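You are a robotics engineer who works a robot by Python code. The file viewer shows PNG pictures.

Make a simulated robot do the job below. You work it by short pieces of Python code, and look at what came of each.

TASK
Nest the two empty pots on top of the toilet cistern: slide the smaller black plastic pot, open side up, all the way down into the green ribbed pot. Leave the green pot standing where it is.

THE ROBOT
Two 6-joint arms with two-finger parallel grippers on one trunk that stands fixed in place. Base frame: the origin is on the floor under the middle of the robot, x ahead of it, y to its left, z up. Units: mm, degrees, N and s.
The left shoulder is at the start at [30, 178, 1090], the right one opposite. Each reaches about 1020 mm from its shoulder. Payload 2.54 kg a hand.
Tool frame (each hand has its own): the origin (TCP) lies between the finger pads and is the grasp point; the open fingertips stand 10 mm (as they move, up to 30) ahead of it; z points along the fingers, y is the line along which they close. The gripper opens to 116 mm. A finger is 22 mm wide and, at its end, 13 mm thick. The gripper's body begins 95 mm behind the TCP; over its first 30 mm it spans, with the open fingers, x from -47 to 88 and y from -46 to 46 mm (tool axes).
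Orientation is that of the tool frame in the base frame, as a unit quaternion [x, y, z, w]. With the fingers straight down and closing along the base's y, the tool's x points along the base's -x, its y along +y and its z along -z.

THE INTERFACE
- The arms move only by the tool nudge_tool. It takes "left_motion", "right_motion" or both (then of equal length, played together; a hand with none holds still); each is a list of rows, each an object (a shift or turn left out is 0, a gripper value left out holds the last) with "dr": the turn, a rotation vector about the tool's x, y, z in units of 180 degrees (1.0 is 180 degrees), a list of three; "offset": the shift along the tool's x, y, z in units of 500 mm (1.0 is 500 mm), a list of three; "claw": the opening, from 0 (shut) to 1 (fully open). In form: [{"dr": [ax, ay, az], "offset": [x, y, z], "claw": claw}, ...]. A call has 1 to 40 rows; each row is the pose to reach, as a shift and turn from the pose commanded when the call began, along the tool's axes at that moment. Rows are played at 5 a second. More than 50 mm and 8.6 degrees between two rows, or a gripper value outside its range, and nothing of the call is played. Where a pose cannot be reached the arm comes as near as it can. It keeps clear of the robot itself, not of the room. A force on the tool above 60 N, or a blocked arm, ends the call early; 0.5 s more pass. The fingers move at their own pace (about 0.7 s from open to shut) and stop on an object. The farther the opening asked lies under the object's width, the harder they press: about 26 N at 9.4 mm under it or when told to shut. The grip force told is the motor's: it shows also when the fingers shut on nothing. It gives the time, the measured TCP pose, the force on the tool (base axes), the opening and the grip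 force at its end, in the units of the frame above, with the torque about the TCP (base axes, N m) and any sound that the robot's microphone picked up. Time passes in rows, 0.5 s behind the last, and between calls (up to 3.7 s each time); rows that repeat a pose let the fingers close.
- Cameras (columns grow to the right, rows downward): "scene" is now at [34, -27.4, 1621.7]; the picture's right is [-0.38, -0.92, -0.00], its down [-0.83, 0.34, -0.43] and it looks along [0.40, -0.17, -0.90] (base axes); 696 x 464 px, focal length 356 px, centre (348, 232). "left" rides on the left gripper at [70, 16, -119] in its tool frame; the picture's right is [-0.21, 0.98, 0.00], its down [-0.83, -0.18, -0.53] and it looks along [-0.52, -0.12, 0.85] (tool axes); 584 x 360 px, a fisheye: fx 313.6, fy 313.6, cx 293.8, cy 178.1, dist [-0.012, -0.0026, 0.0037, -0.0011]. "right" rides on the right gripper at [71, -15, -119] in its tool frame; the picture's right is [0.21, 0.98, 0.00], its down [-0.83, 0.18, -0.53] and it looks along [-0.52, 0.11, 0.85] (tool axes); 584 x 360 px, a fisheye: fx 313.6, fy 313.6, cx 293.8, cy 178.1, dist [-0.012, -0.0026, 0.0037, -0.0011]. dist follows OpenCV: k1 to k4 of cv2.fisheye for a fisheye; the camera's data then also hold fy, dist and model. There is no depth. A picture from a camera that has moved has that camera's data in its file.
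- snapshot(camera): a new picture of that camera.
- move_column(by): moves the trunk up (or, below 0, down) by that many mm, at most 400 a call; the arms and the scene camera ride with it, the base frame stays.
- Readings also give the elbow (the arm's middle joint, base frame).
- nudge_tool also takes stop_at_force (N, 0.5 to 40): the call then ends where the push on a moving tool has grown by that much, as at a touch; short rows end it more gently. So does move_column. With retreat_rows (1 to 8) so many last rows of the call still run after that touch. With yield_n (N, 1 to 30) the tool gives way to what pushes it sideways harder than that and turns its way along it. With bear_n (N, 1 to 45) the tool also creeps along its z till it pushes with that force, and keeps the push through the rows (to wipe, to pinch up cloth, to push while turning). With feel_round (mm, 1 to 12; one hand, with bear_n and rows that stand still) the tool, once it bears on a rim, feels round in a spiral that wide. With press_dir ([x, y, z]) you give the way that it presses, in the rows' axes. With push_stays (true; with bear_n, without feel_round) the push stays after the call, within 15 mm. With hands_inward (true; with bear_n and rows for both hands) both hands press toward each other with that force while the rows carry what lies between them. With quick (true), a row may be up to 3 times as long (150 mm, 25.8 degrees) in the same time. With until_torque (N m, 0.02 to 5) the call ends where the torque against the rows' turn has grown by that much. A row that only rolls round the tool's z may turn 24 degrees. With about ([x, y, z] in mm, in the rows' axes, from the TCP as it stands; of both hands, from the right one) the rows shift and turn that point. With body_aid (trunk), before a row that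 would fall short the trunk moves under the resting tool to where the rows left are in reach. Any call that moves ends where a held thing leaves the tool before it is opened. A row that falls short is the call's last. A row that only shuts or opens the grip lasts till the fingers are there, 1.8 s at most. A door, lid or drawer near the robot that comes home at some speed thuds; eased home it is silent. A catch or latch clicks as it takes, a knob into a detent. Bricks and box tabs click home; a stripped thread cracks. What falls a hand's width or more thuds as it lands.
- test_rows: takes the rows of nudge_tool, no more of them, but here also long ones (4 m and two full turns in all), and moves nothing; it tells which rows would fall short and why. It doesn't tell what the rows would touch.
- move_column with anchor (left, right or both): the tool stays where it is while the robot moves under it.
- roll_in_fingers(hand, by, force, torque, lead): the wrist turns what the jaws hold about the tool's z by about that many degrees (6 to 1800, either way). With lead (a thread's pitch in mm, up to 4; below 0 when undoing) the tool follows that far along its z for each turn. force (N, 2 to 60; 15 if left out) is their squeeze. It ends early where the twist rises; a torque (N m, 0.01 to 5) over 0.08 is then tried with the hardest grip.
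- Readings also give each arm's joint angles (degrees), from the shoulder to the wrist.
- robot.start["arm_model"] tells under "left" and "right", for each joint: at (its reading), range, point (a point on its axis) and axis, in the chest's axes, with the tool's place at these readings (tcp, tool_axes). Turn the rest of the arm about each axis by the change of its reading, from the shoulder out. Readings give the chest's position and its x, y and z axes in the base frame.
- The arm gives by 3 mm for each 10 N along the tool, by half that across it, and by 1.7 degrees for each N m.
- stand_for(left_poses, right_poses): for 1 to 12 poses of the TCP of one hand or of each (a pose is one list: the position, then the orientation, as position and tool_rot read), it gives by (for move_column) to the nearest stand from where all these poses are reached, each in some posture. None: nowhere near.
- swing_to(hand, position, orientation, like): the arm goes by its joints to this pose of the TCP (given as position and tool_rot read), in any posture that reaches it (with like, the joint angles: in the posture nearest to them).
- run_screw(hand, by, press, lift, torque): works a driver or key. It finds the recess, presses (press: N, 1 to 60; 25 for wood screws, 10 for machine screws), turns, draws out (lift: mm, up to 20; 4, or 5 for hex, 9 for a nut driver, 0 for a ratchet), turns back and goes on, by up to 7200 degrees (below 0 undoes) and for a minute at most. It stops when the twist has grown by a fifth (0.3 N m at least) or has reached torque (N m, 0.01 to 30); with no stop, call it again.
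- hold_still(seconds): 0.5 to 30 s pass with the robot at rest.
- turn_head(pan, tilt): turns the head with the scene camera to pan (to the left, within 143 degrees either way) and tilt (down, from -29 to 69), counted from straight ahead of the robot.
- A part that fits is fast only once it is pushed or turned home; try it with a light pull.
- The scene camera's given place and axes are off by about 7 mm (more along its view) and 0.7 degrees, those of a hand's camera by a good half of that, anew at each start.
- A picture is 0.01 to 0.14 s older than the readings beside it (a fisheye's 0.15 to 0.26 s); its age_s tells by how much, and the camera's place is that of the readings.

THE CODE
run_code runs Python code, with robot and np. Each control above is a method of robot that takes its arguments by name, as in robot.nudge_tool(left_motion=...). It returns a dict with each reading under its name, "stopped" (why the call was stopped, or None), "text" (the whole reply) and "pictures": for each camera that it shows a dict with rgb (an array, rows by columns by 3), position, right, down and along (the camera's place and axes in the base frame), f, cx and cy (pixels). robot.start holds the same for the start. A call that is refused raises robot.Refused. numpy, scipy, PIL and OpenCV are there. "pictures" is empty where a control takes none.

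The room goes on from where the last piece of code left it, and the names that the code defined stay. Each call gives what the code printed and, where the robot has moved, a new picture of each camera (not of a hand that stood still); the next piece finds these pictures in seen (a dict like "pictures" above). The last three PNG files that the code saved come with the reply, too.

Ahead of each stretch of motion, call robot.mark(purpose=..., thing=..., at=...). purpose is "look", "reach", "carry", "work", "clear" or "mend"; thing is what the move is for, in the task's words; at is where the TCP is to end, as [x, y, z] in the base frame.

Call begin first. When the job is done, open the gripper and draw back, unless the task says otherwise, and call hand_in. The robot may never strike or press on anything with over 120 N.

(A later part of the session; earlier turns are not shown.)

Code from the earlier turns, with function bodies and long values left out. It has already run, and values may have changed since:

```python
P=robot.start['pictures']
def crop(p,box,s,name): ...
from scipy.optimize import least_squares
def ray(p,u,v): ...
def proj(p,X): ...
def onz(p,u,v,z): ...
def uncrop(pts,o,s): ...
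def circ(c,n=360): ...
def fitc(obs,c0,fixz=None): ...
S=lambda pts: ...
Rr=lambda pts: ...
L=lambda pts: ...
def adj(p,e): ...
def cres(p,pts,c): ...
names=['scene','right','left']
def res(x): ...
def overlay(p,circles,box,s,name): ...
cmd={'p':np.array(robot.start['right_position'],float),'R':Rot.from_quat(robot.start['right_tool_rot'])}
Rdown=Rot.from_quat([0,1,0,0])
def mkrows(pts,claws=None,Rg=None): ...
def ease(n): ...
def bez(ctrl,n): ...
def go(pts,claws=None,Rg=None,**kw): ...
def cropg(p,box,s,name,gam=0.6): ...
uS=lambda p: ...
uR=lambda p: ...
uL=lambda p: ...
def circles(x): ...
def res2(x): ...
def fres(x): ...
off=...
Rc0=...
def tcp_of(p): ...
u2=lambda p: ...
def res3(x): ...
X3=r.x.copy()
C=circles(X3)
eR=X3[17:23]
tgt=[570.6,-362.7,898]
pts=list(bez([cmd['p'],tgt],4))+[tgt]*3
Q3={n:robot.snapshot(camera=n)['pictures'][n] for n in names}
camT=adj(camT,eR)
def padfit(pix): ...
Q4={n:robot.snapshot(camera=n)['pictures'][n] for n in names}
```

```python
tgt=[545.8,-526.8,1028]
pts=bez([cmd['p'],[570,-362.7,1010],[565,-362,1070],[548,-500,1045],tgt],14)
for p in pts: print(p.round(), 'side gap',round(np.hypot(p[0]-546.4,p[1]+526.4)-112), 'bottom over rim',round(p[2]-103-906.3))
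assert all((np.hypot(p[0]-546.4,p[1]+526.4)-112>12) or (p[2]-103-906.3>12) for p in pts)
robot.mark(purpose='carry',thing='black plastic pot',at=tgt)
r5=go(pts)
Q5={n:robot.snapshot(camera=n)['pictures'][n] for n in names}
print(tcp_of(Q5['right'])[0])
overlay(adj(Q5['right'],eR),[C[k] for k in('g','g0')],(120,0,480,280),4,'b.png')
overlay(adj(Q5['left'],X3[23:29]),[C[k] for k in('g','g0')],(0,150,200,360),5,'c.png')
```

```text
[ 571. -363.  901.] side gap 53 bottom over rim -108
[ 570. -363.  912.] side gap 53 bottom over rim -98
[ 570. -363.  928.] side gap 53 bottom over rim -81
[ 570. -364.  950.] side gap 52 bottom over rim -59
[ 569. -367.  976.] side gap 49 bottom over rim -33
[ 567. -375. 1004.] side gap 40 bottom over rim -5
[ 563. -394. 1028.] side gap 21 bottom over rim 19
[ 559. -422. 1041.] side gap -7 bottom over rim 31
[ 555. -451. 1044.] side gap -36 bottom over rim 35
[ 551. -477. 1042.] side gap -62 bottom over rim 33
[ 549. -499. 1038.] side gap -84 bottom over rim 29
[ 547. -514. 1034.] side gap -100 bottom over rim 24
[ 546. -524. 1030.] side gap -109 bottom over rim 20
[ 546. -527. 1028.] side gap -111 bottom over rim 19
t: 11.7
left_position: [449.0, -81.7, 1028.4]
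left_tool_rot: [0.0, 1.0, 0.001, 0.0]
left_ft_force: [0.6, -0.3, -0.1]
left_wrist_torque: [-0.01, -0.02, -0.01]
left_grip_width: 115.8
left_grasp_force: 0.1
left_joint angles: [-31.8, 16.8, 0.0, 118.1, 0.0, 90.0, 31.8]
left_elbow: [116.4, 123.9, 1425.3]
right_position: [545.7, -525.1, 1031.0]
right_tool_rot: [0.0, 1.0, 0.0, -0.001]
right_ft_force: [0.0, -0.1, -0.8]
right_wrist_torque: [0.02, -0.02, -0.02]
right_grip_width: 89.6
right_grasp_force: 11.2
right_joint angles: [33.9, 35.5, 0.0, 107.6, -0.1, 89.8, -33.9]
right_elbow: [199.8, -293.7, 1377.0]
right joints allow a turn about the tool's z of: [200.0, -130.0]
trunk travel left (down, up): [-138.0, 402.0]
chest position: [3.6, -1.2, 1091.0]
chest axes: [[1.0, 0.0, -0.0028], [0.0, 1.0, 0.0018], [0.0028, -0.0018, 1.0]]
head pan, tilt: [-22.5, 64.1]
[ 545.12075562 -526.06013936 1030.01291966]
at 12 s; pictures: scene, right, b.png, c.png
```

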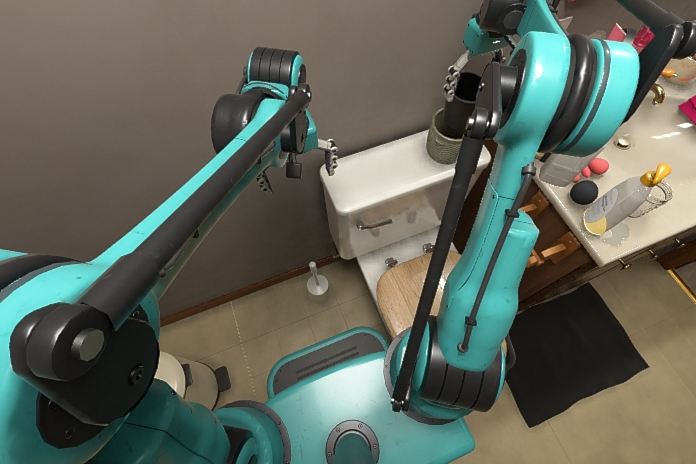

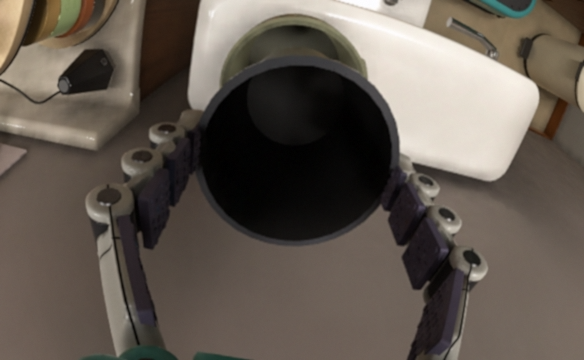

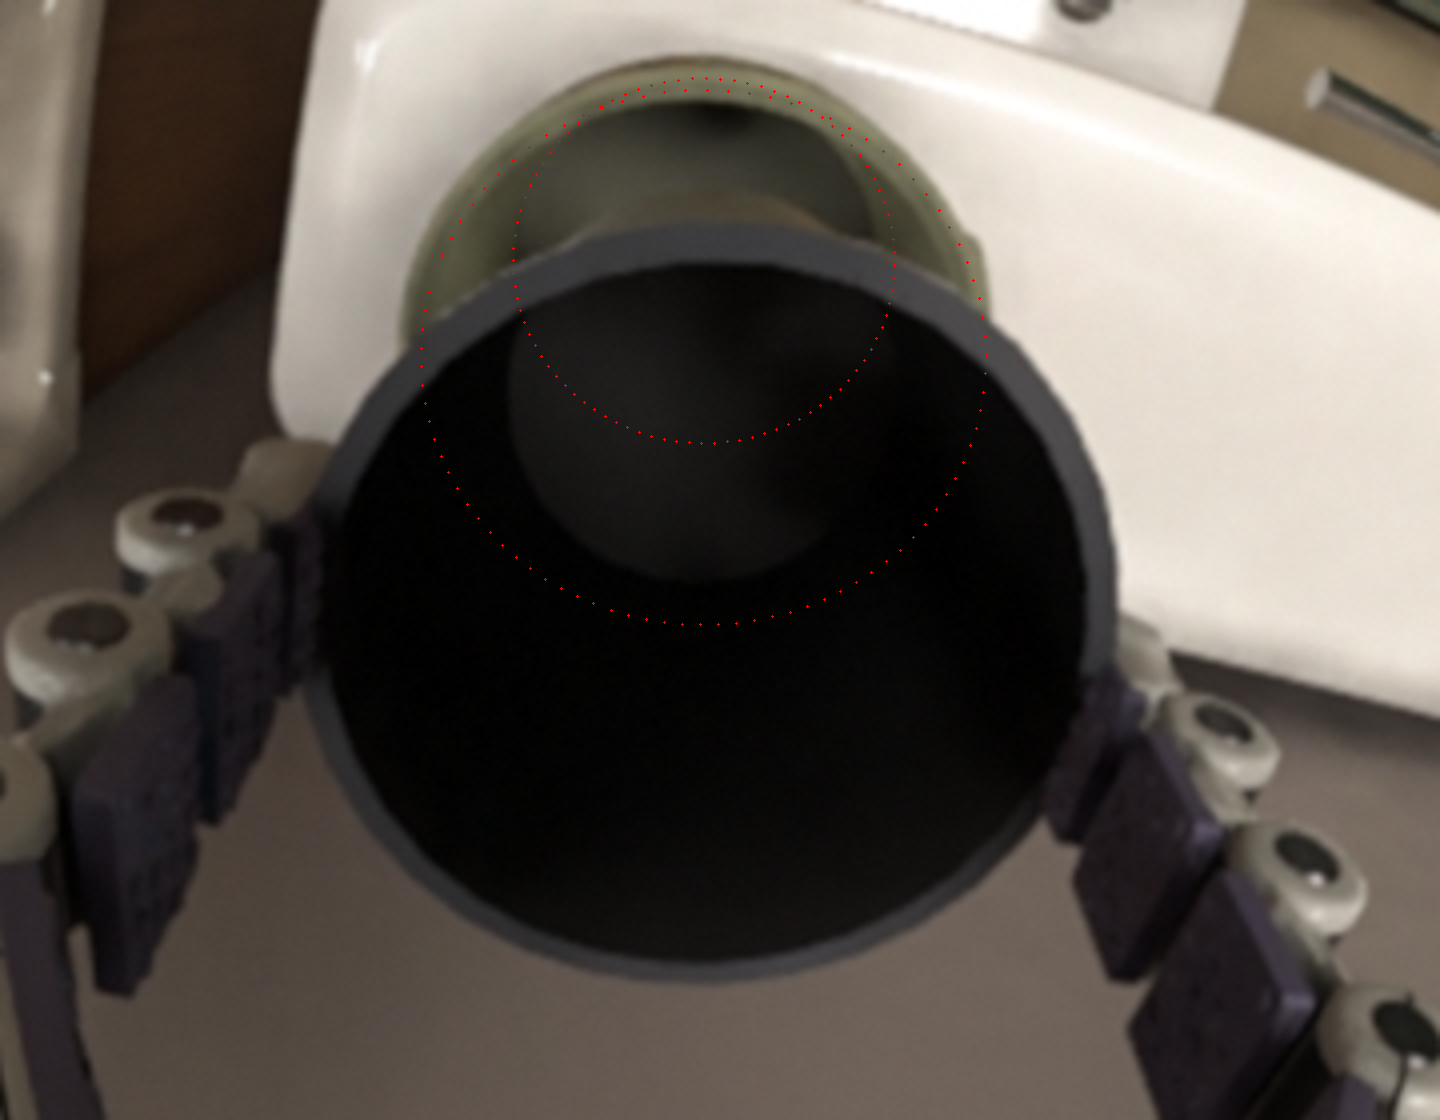

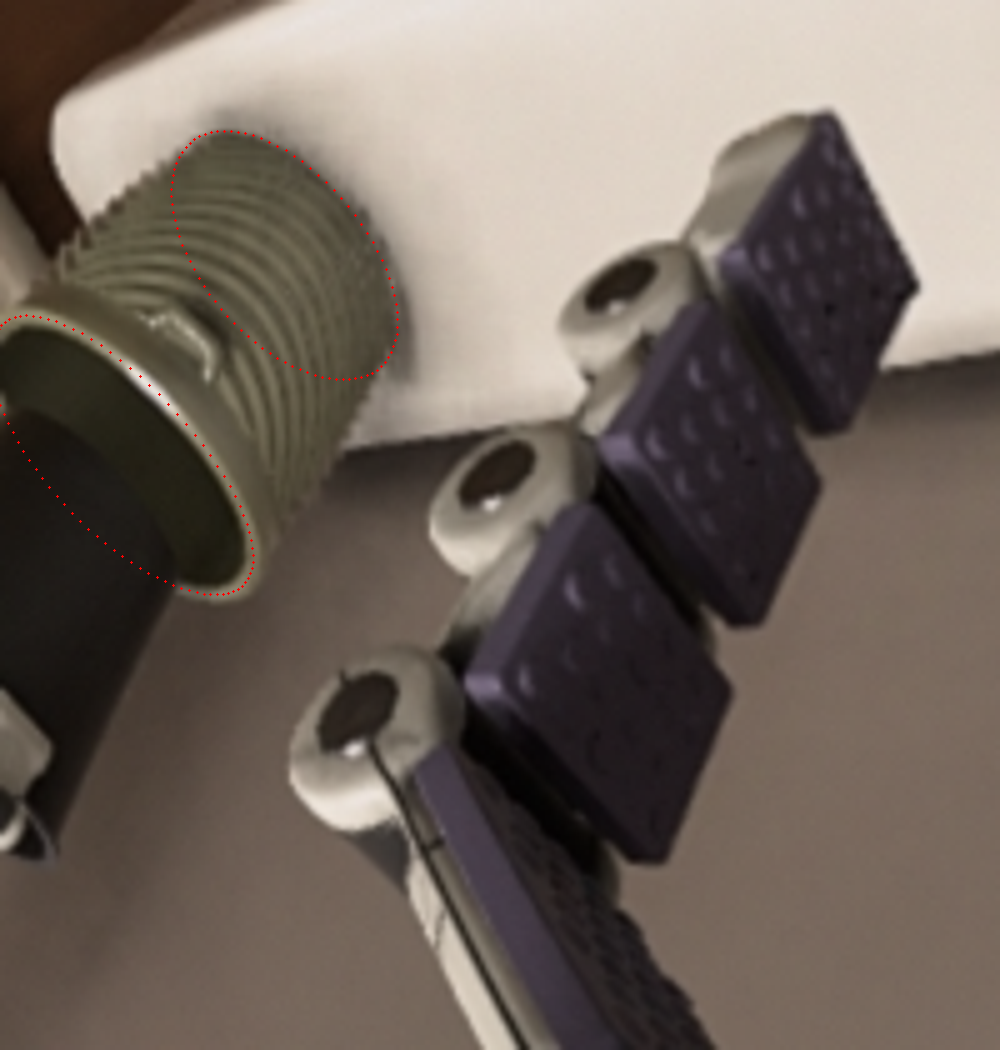

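```python
q=adj(Q5['right'],eR)
pts5=uncrop([(416,320),(440,232),(500,155),(590,98),(700,77),(800,98),(880,152),(940,222),(972,295)],(120,0),4)
f=least_squares(lambda c:cres(q,pts5,[c[0],c[1],906.3,56.7]),[546,-527]);print(f.x,f.fun.round(1))
t5=tcp_of(Q5['right'])[0]
gc=0.6*f.x+0.4*np.array(C['g'][:2]); print(gc)
assert np.linalg.norm(gc-[546,-527])<4
xy=[gc[0]-0.3,gc[1]-0.7]
robot.mark(purpose='carry',thing='black plastic pot',at=[float(xy[0]),float(xy[1]),928.5])
r6=go(bez([cmd['p'],xy+[1010],xy+[946]],7))
Q6={n:robot.snapshot(camera=n)['pictures'][n] for n in names}
print(tcp_of(Q6['right'])[0])
overlay(adj(Q6['right'],eR),[[gc[0],gc[1],906.3,56.7]],(120,0,480,280),4,'b.png')
```

```text
[ 544.92520054 -528.71342912] [-0.7 -0.1 -0.3  0.3  0.8  0.5 -1.  -0.7  0.2]
[ 545.52520784 -527.78209844]
t: 13.4
left_position: [449.0, -81.6, 1028.4]
left_tool_rot: [0.0, 1.0, 0.001, 0.0]
left_ft_force: [0.8, -0.1, 0.2]
left_wrist_torque: [-0.02, 0.03, -0.02]
left_grip_width: 115.8
left_grasp_force: 0.0
left_joint angles: [-31.8, 16.8, 0.0, 118.1, 0.0, 90.0, 31.8]
left_elbow: [116.4, 123.9, 1425.3]
right_position: [544.7, -526.6, 949.1]
right_tool_rot: [0.0, 1.0, -0.001, -0.001]
right_ft_force: [-0.6, 0.1, -0.1]
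right_wrist_torque: [0.01, 0.02, 0.0]
right_grip_width: 89.6
right_grasp_force: 11.2
right_joint angles: [34.1, 41.1, 0.0, 119.2, -0.2, 89.8, -34.1]
right_elbow: [221.9, -307.5, 1357.6]
right joints allow a turn about the tool's z of: [200.0, -130.0]
trunk travel left (down, up): [-138.0, 402.0]
chest position: [3.6, -1.1, 1091.0]
chest axes: [[1.0, 0.0, -0.0029], [0.0, 1.0, 0.0018], [0.0029, -0.0018, 1.0]]
head pan, tilt: [-22.5, 64.1]
[ 544.63486646 -527.67209968  949.07853962]
at 13 s; pictures: scene, right, b.png
```

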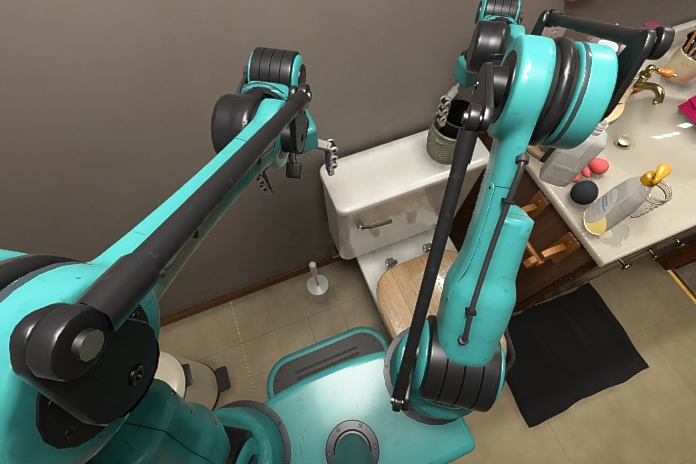

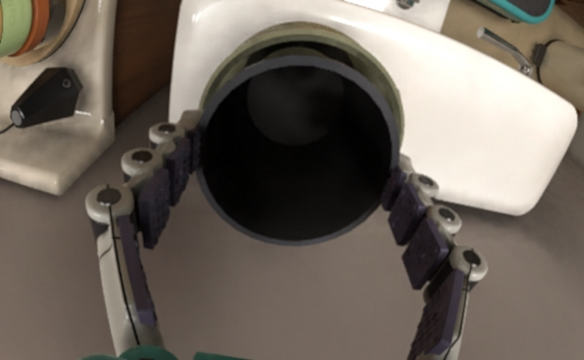

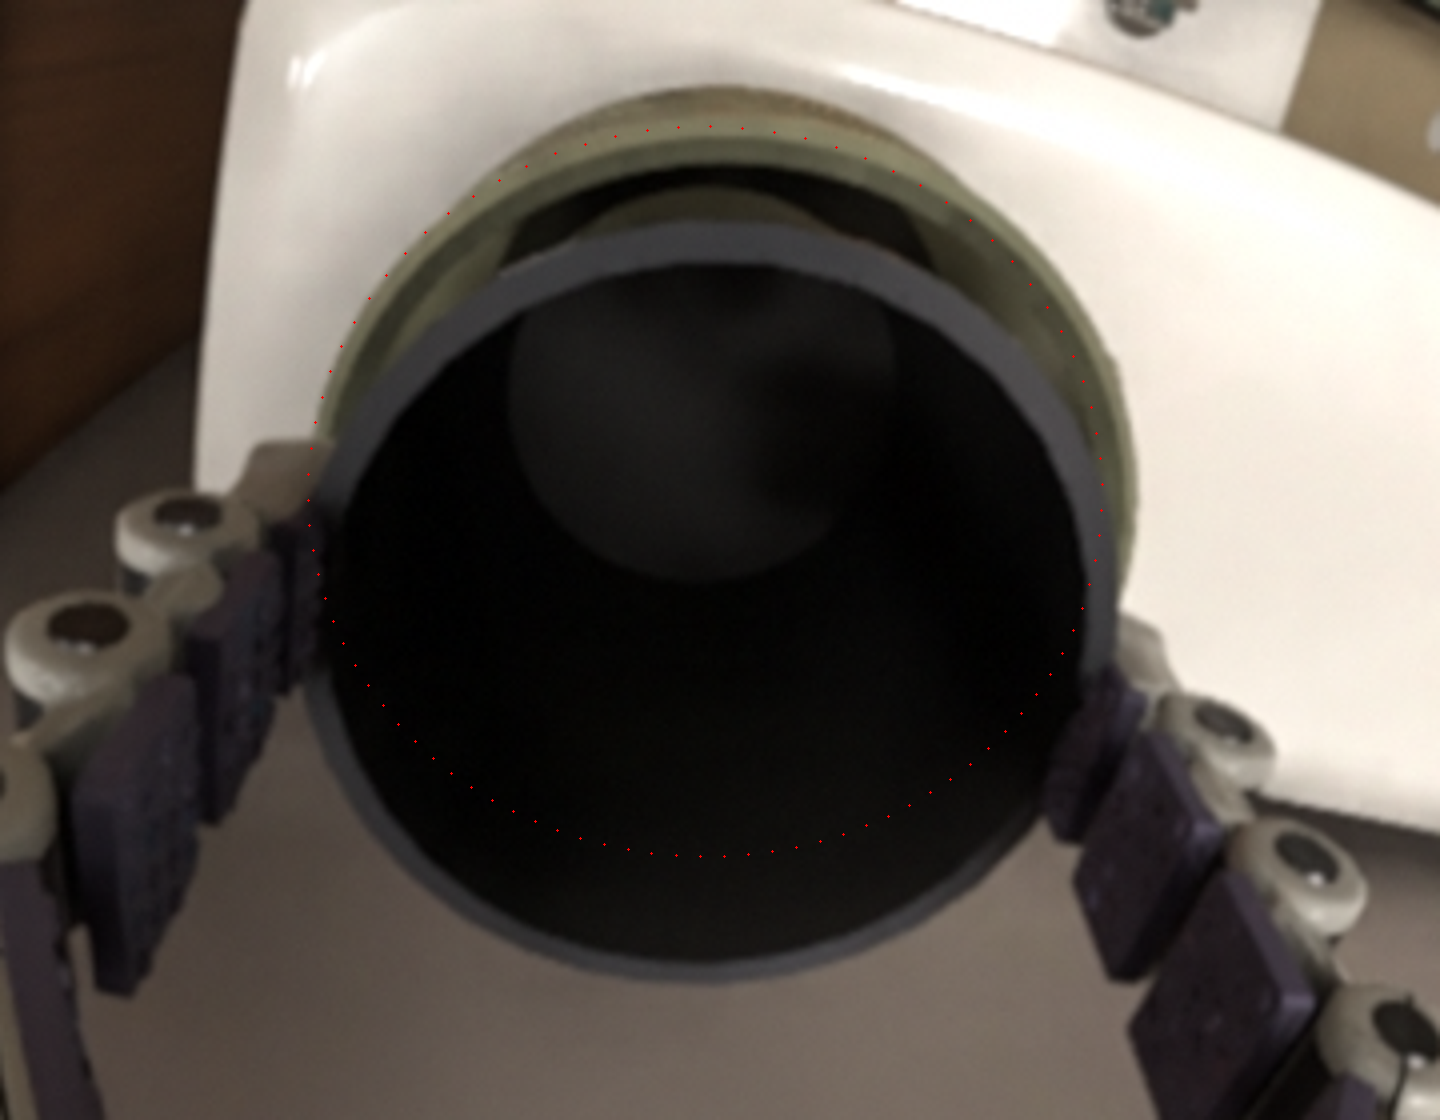

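```python
tgt=[545.4,-526.8,927.0]
robot.mark(purpose='carry',thing='black plastic pot',at=tgt)
r7=go(bez([cmd['p'],[545.4,-526.8,940],tgt],6),stop_at_force=4)
Q7={n:robot.snapshot(camera=n)['pictures'][n] for n in names}
print(tcp_of(Q7['right'])[0])
overlay(adj(Q7['right'],eR),[C['g']],(120,0,480,280),4,'b.png')
cropg(Q7['left'],(0,160,120,300),7,'c.png',0.7)
cropg(Q7['scene'],(410,85,490,175),10,'a.png',0.7)
```

```text
t: 15.3
left_position: [449.0, -81.6, 1028.4]
left_tool_rot: [0.0, 1.0, 0.001, 0.0]
left_ft_force: [0.3, -0.1, 0.2]
left_wrist_torque: [0.01, 0.01, 0.02]
left_grip_width: 115.8
left_grasp_force: 0.0
left_joint angles: [-31.8, 16.9, 0.0, 118.1, 0.0, 90.0, 31.8]
left_elbow: [116.4, 123.9, 1425.3]
right_position: [544.8, -525.4, 932.0]
right_tool_rot: [0.0, 1.0, 0.001, -0.001]
right_ft_force: [-0.6, 0.1, 0.7]
right_wrist_torque: [0.02, -0.03, 0.03]
right_grip_width: 89.6
right_grasp_force: 12.0
right_joint angles: [34.0, 42.5, 0.0, 121.4, -0.1, 89.9, -34.0]
right_elbow: [228.8, -314.0, 1351.8]
right joints allow a turn about the tool's z of: [200.0, -130.0]
trunk travel left (down, up): [-138.0, 402.0]
chest position: [3.5, -1.0, 1090.9]
chest axes: [[1.0, 0.0, -0.0027], [0.0, 1.0, 0.0016], [0.0027, -0.0016, 1.0]]
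head pan, tilt: [-22.5, 64.1]
stopped in row 6 (right hand): the force on the tool changed by as much as was asked; the commanded pose now lies on the row's line, as far along as the tool got
[ 545.04340561 -526.74300785  931.40923902]
at 15 s; pictures: scene, right, b.png, c.png, a.png
```

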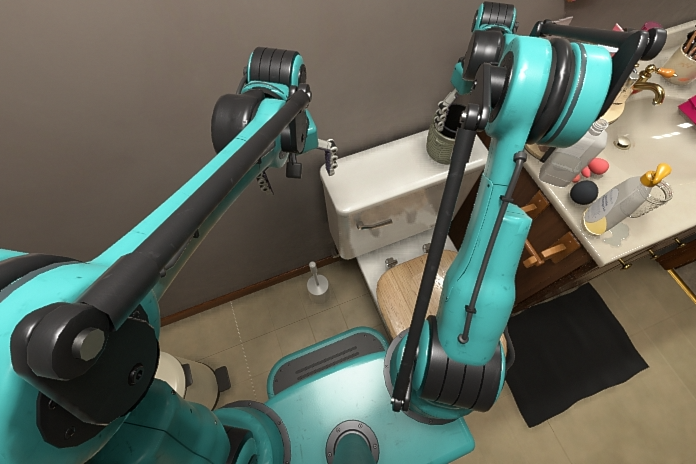

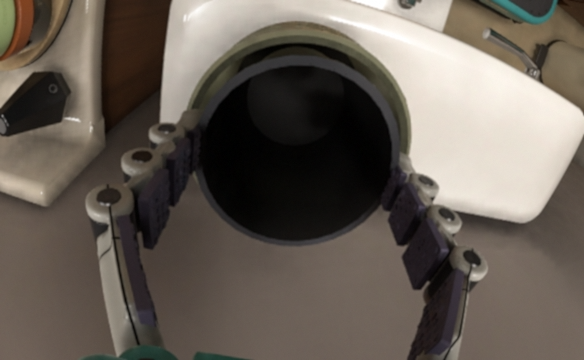

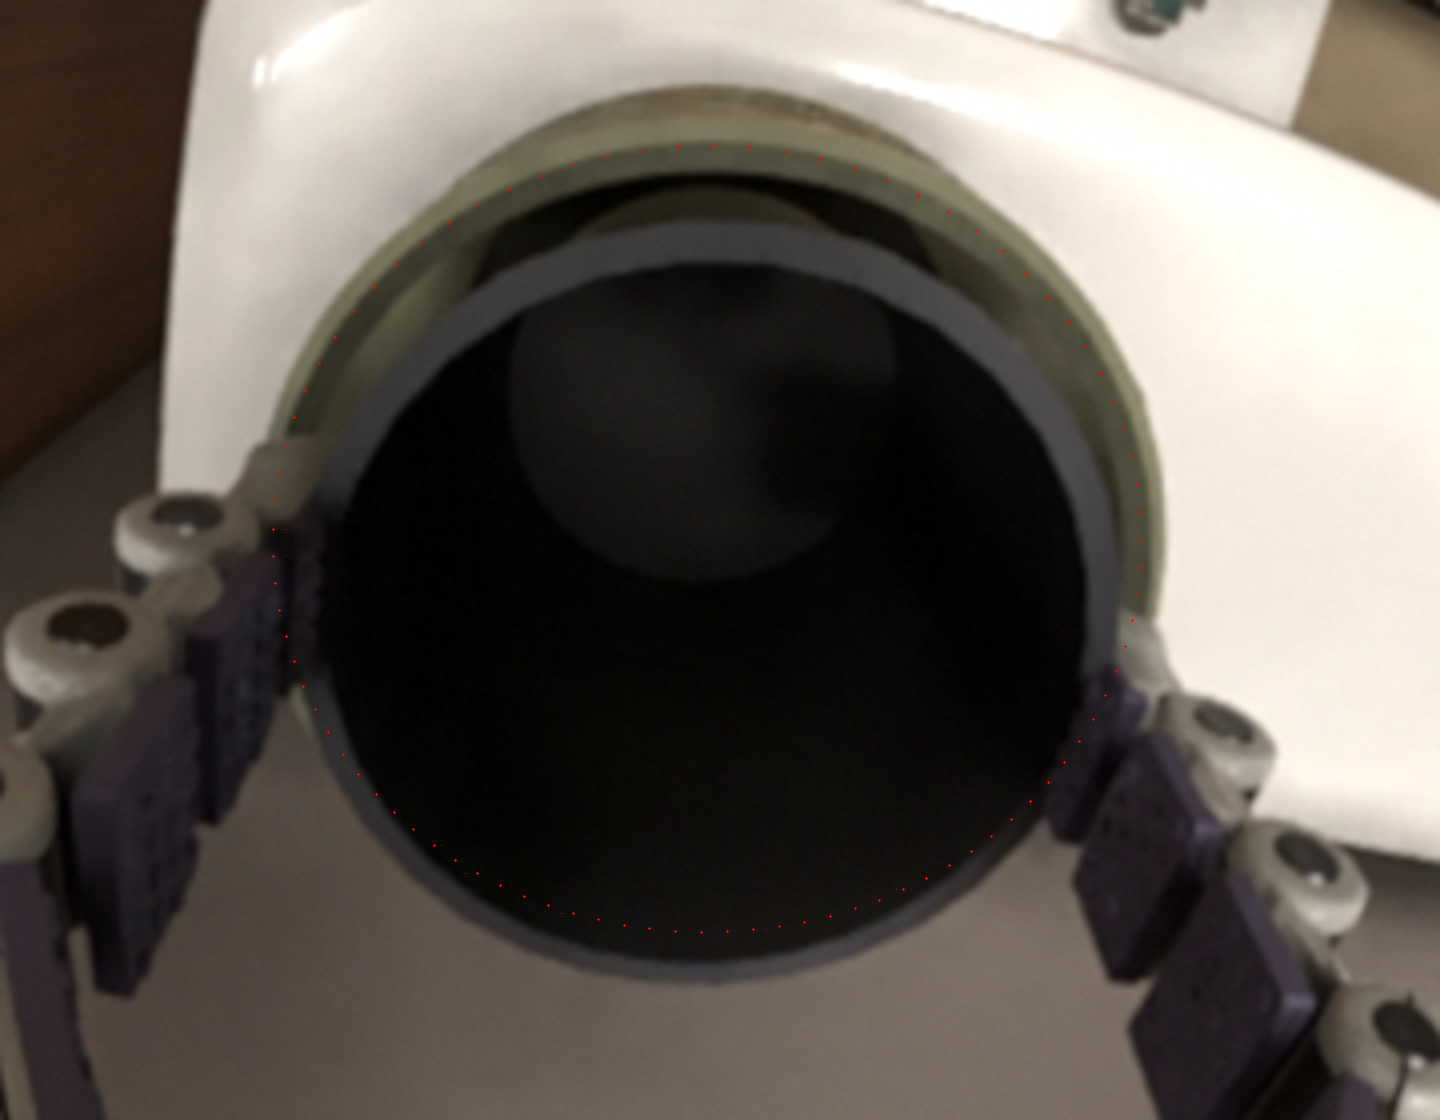

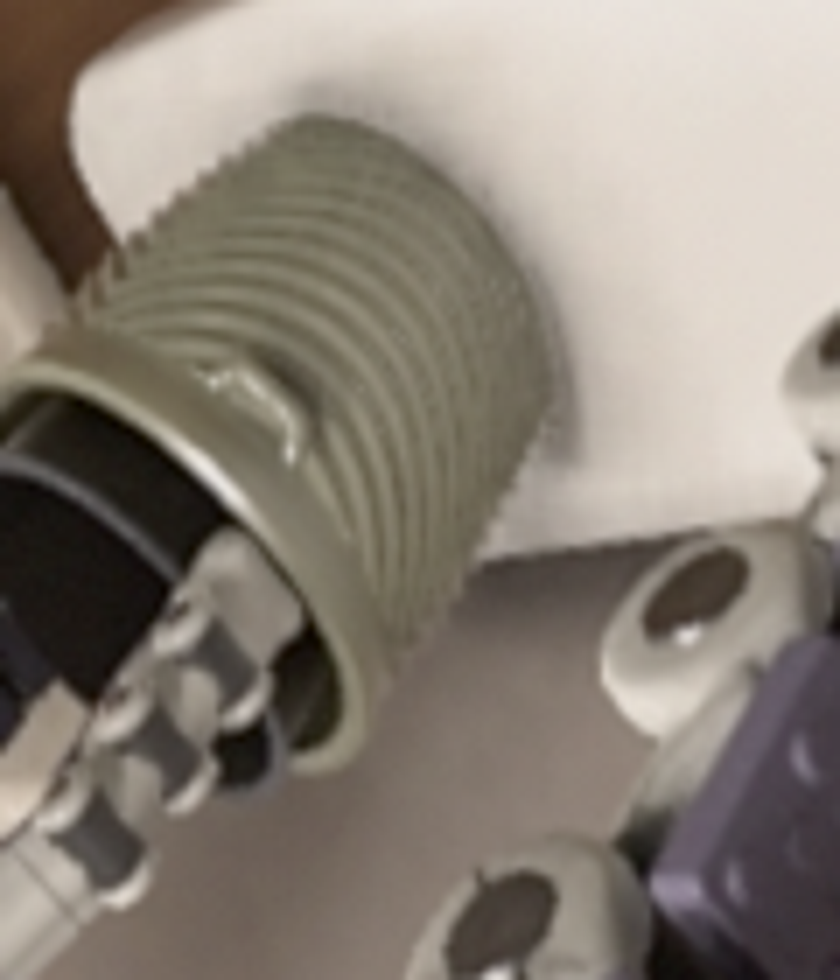

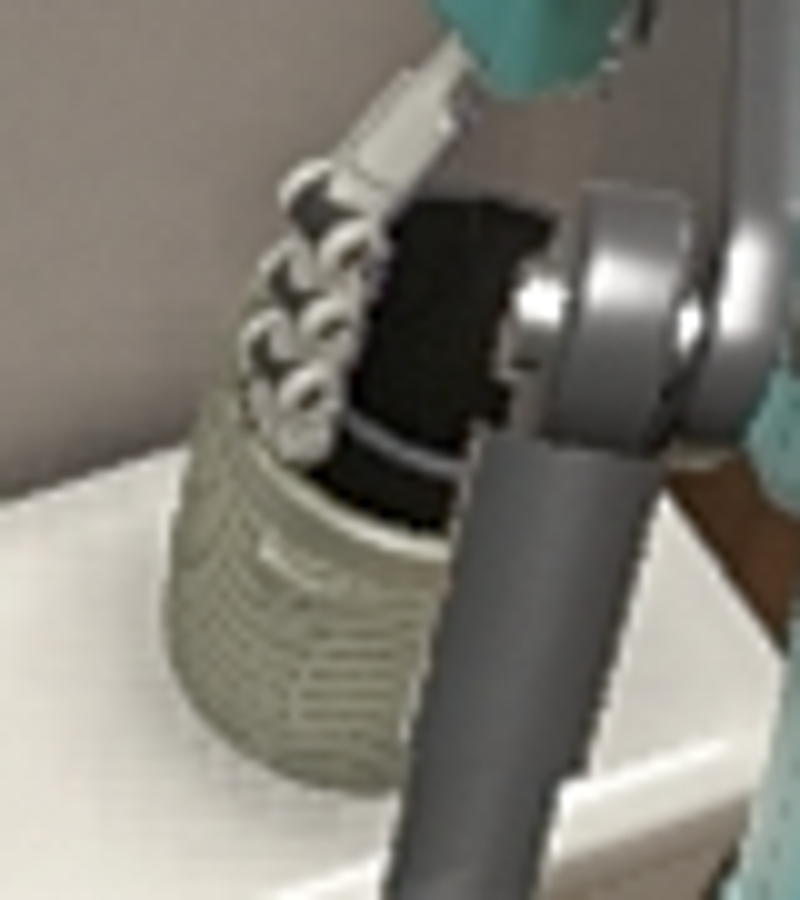

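```python
cmd['p']=np.array([545.4,-526.8,931.0]);cmd['R']=Rdown
robot.mark(purpose='clear',thing='black plastic pot',at=[545.4,-526.8,931.0])
cl=[0.76,0.79,0.82,0.85,0.89,0.94]
r8=go([list(cmd['p'])]*len(cl),claws=cl)
Q8={n:robot.snapshot(camera=n)['pictures'][n] for n in names}
print(tcp_of(Q8['right'])[0])
cropg(Q8['right'],(120,0,480,280),4,'b.png',0.7)
cropg(Q8['left'],(0,160,120,300),7,'c.png',0.7)
```

```text
t: 17.2
left_position: [448.9, -81.6, 1028.4]
left_tool_rot: [0.0, 1.0, 0.001, 0.0]
left_ft_force: [-0.7, -0.2, 1.2]
left_mean force: [0.01, -0.05, 0.0]
left_wrist_torque: [-0.02, 0.01, 0.01]
left_grip_width: 115.8
left_grasp_force: 0.0
left_joint angles: [-31.8, 16.8, 0.0, 118.1, 0.0, 90.0, 31.8]
left_elbow: [116.4, 123.9, 1425.3]
right_position: [545.2, -524.9, 931.7]
right_tool_rot: [0.0, 1.0, 0.001, -0.001]
right_ft_force: [0.3, -0.7, 0.1]
right_mean force: [-0.04, 0.07, 0.27]
right_wrist_torque: [0.02, -0.01, 0.02]
right_grip_width: 108.7
right_grasp_force: 0.2
right_joint angles: [33.9, 42.6, 0.0, 121.5, 0.0, 89.9, -33.9]
right_elbow: [228.8, -314.0, 1351.8]
right joints allow a turn about the tool's z of: [200.0, -130.0]
trunk travel left (down, up): [-138.0, 402.0]
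chest position: [3.5, -1.1, 1091.0]
chest axes: [[1.0, 0.0, -0.0028], [0.0, 1.0, 0.0017], [0.0028, -0.0017, 1.0]]
head pan, tilt: [-22.5, 64.1]
[ 545.38446463 -526.18873785  931.15092184]
at 17 s; pictures: scene, right, b.png, c.png
```

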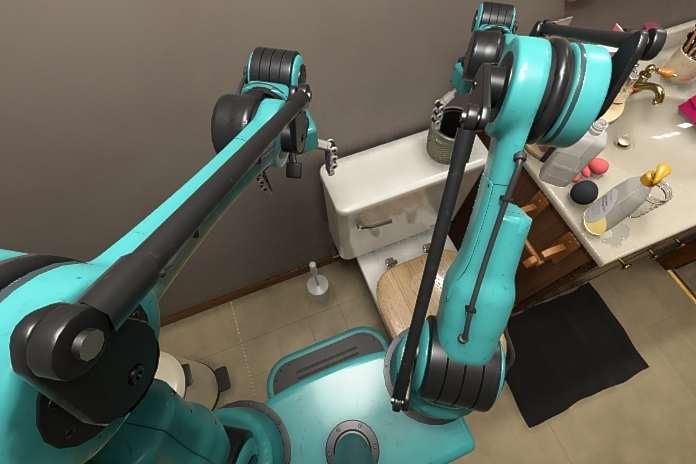

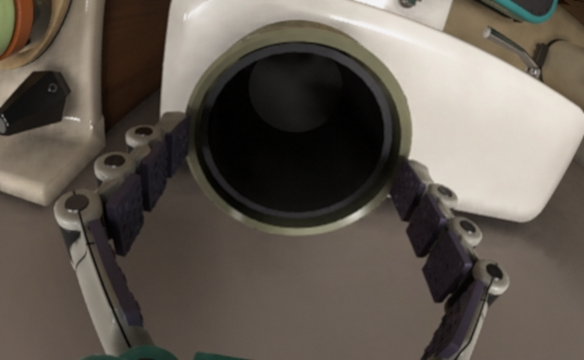

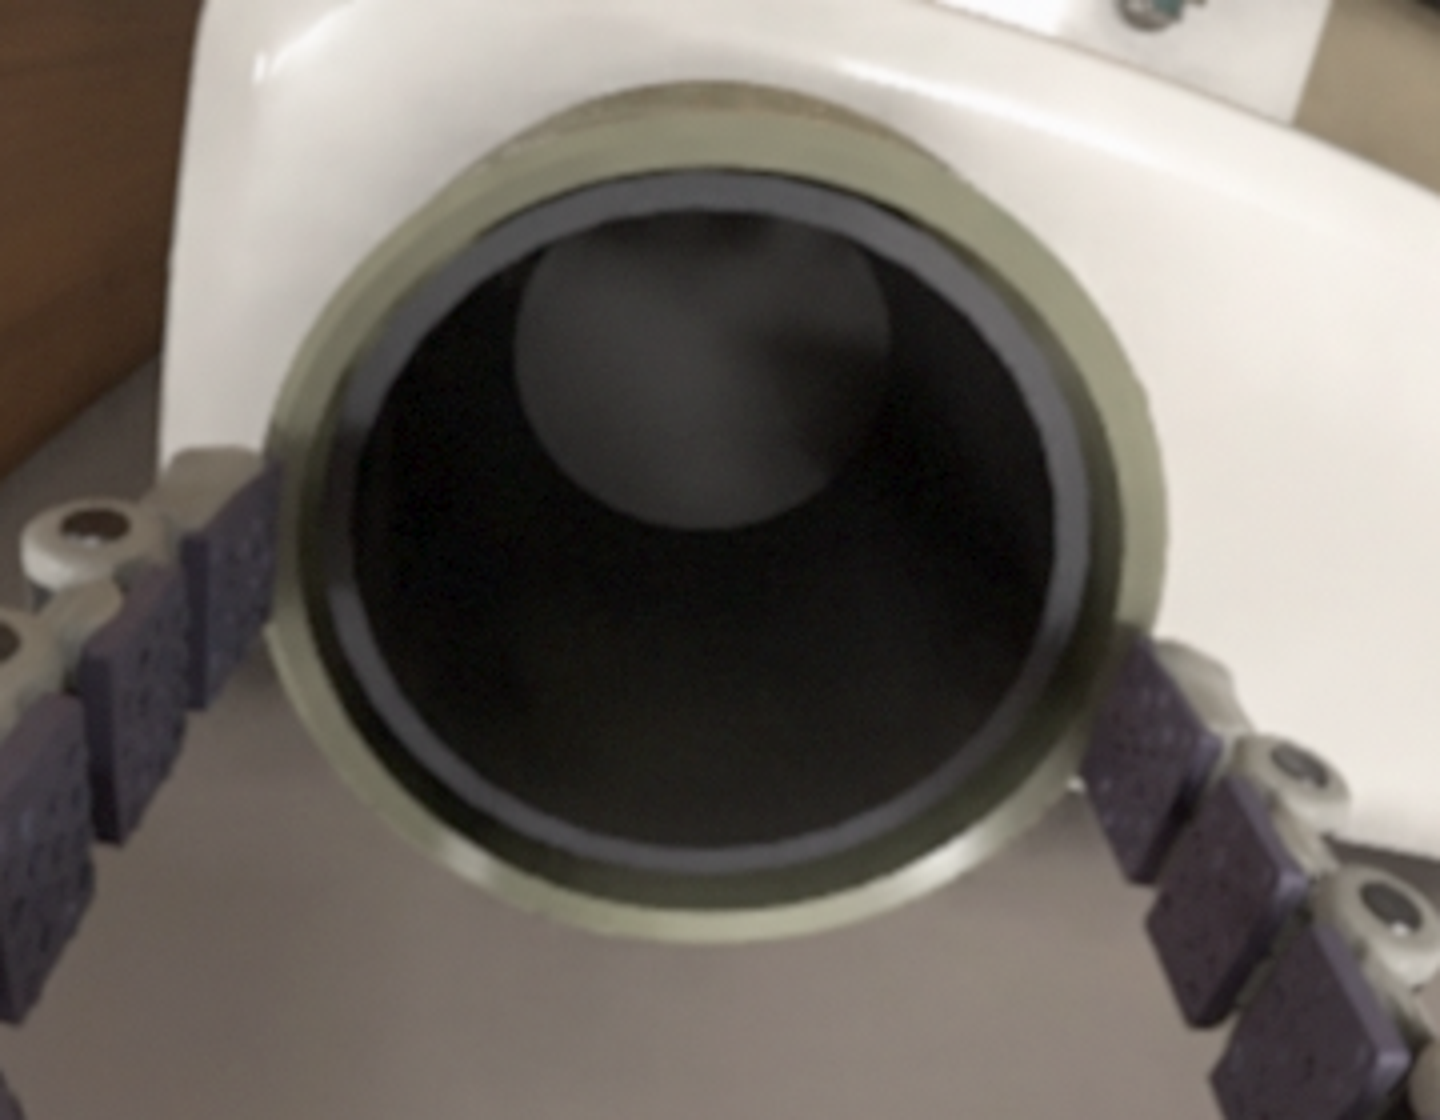

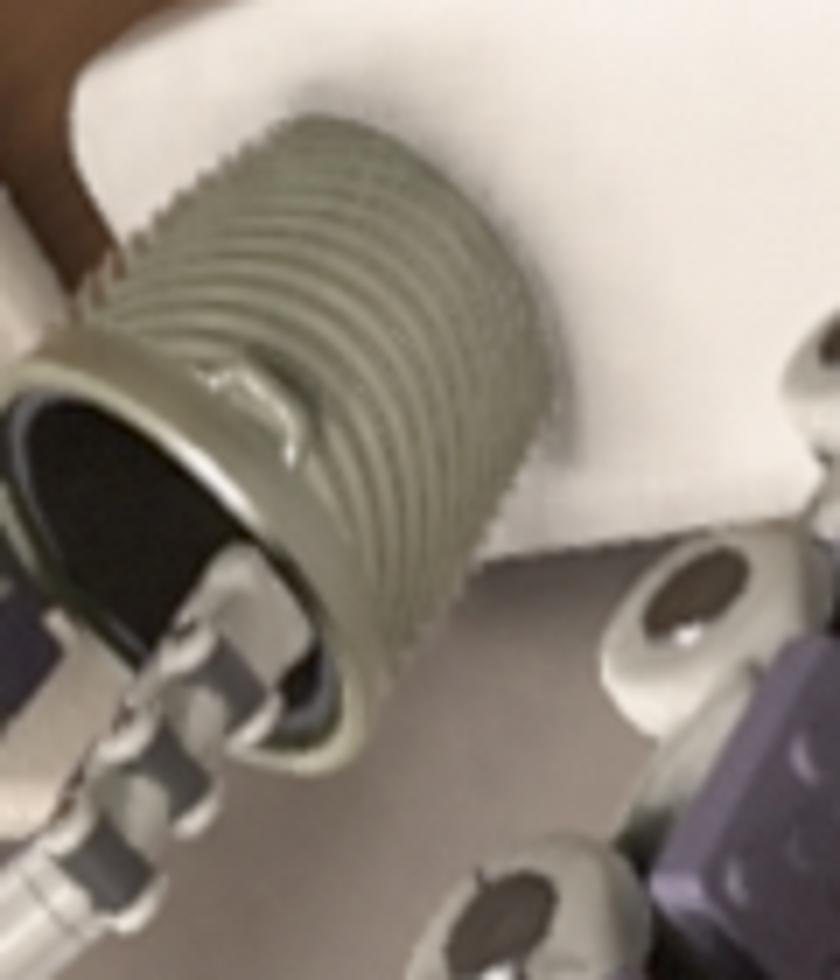

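```python
q=adj(Q8['right'],eR)
pb=uncrop([(338,560),(375,375),(500,250),(700,191),(880,232),(1020,355),(1072,530),(1030,690),(880,822),(700,860),(520,815),(400,720)],(120,0),4)
f=least_squares(lambda c:cres(q,pb,[c[0],c[1],c[2],48.3]),[546,-527,903]);print('black rim',f.x.round(1),f.fun.round(1),'bottom at',round(f.x[2]-97.5,1))
assert f.x[2]<907
tgt=[470,-505,1030]
robot.mark(purpose='clear',thing='black plastic pot',at=tgt)
r9=go(bez([cmd['p'],[545,-526.8,1010],tgt],7),claws=[0.97]+[1]*6)
Q9={n:robot.snapshot(camera=n)['pictures'][n] for n in names}
overlay(adj(Q9['right'],eR),[C['g'],C['g0']],(120,40,440,300),4,'b.png')
```

```text
black rim [ 544.3 -526.7  902.7] [-0.1  0.3 -0.4  0.1  0.  -0.1 -0.3  0.7  0.1 -0.5 -0.5  0.6] bottom at 805.2
t: 19.0
left_position: [449.0, -81.7, 1028.4]
left_tool_rot: [0.0, 1.0, 0.001, 0.0]
left_ft_force: [0.3, 0.2, -0.4]
left_wrist_torque: [0.0, 0.01, 0.01]
left_grip_width: 115.8
left_grasp_force: 0.1
left_joint angles: [-31.8, 16.9, 0.0, 118.1, 0.0, 90.0, 31.8]
left_elbow: [118.2, 125.3, 1429.2]
right_position: [470.5, -503.8, 1029.8]
right_tool_rot: [0.0, 1.0, 0.0, 0.003]
right_ft_force: [-0.2, -0.5, 0.4]
right_wrist_torque: [-0.02, 0.01, -0.03]
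right_grip_width: 115.6
right_grasp_force: 0.1
right_joint angles: [36.6, 24.2, 0.0, 114.2, 0.1, 89.6, -36.6]
right_elbow: [147.1, -263.6, 1414.8]
right joints allow a turn about the tool's z of: [200.0, -130.0]
trunk travel left (down, up): [-138.0, 402.0]
chest position: [3.1, -0.9, 1090.9]
chest axes: [[1.0, 0.0, -0.0024], [0.0, 1.0, 0.0015], [0.0024, -0.0015, 1.0]]
head pan, tilt: [-22.5, 64.1]
at 19 s; pictures: scene, right, b.png
```

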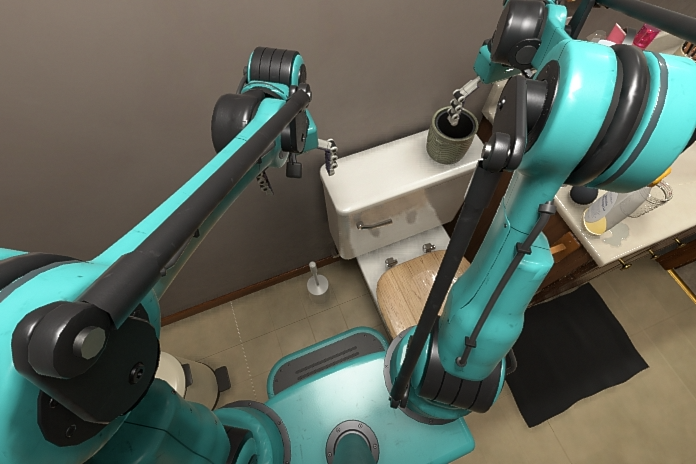

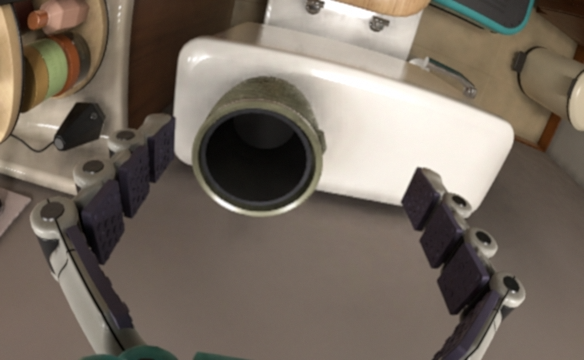

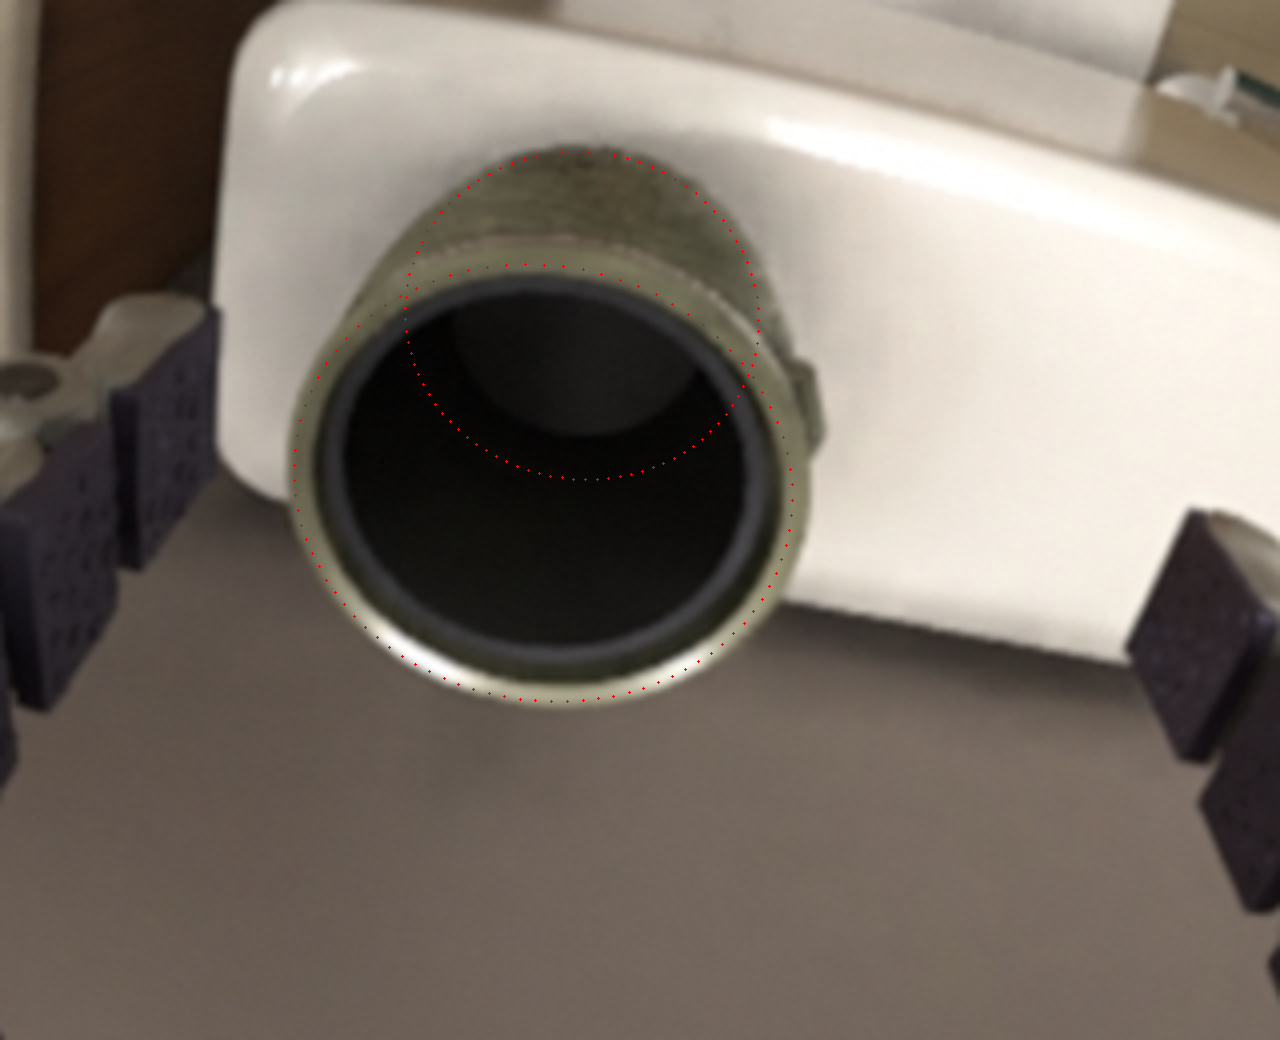

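Request:
hand_in()

```text
Handed in.
```

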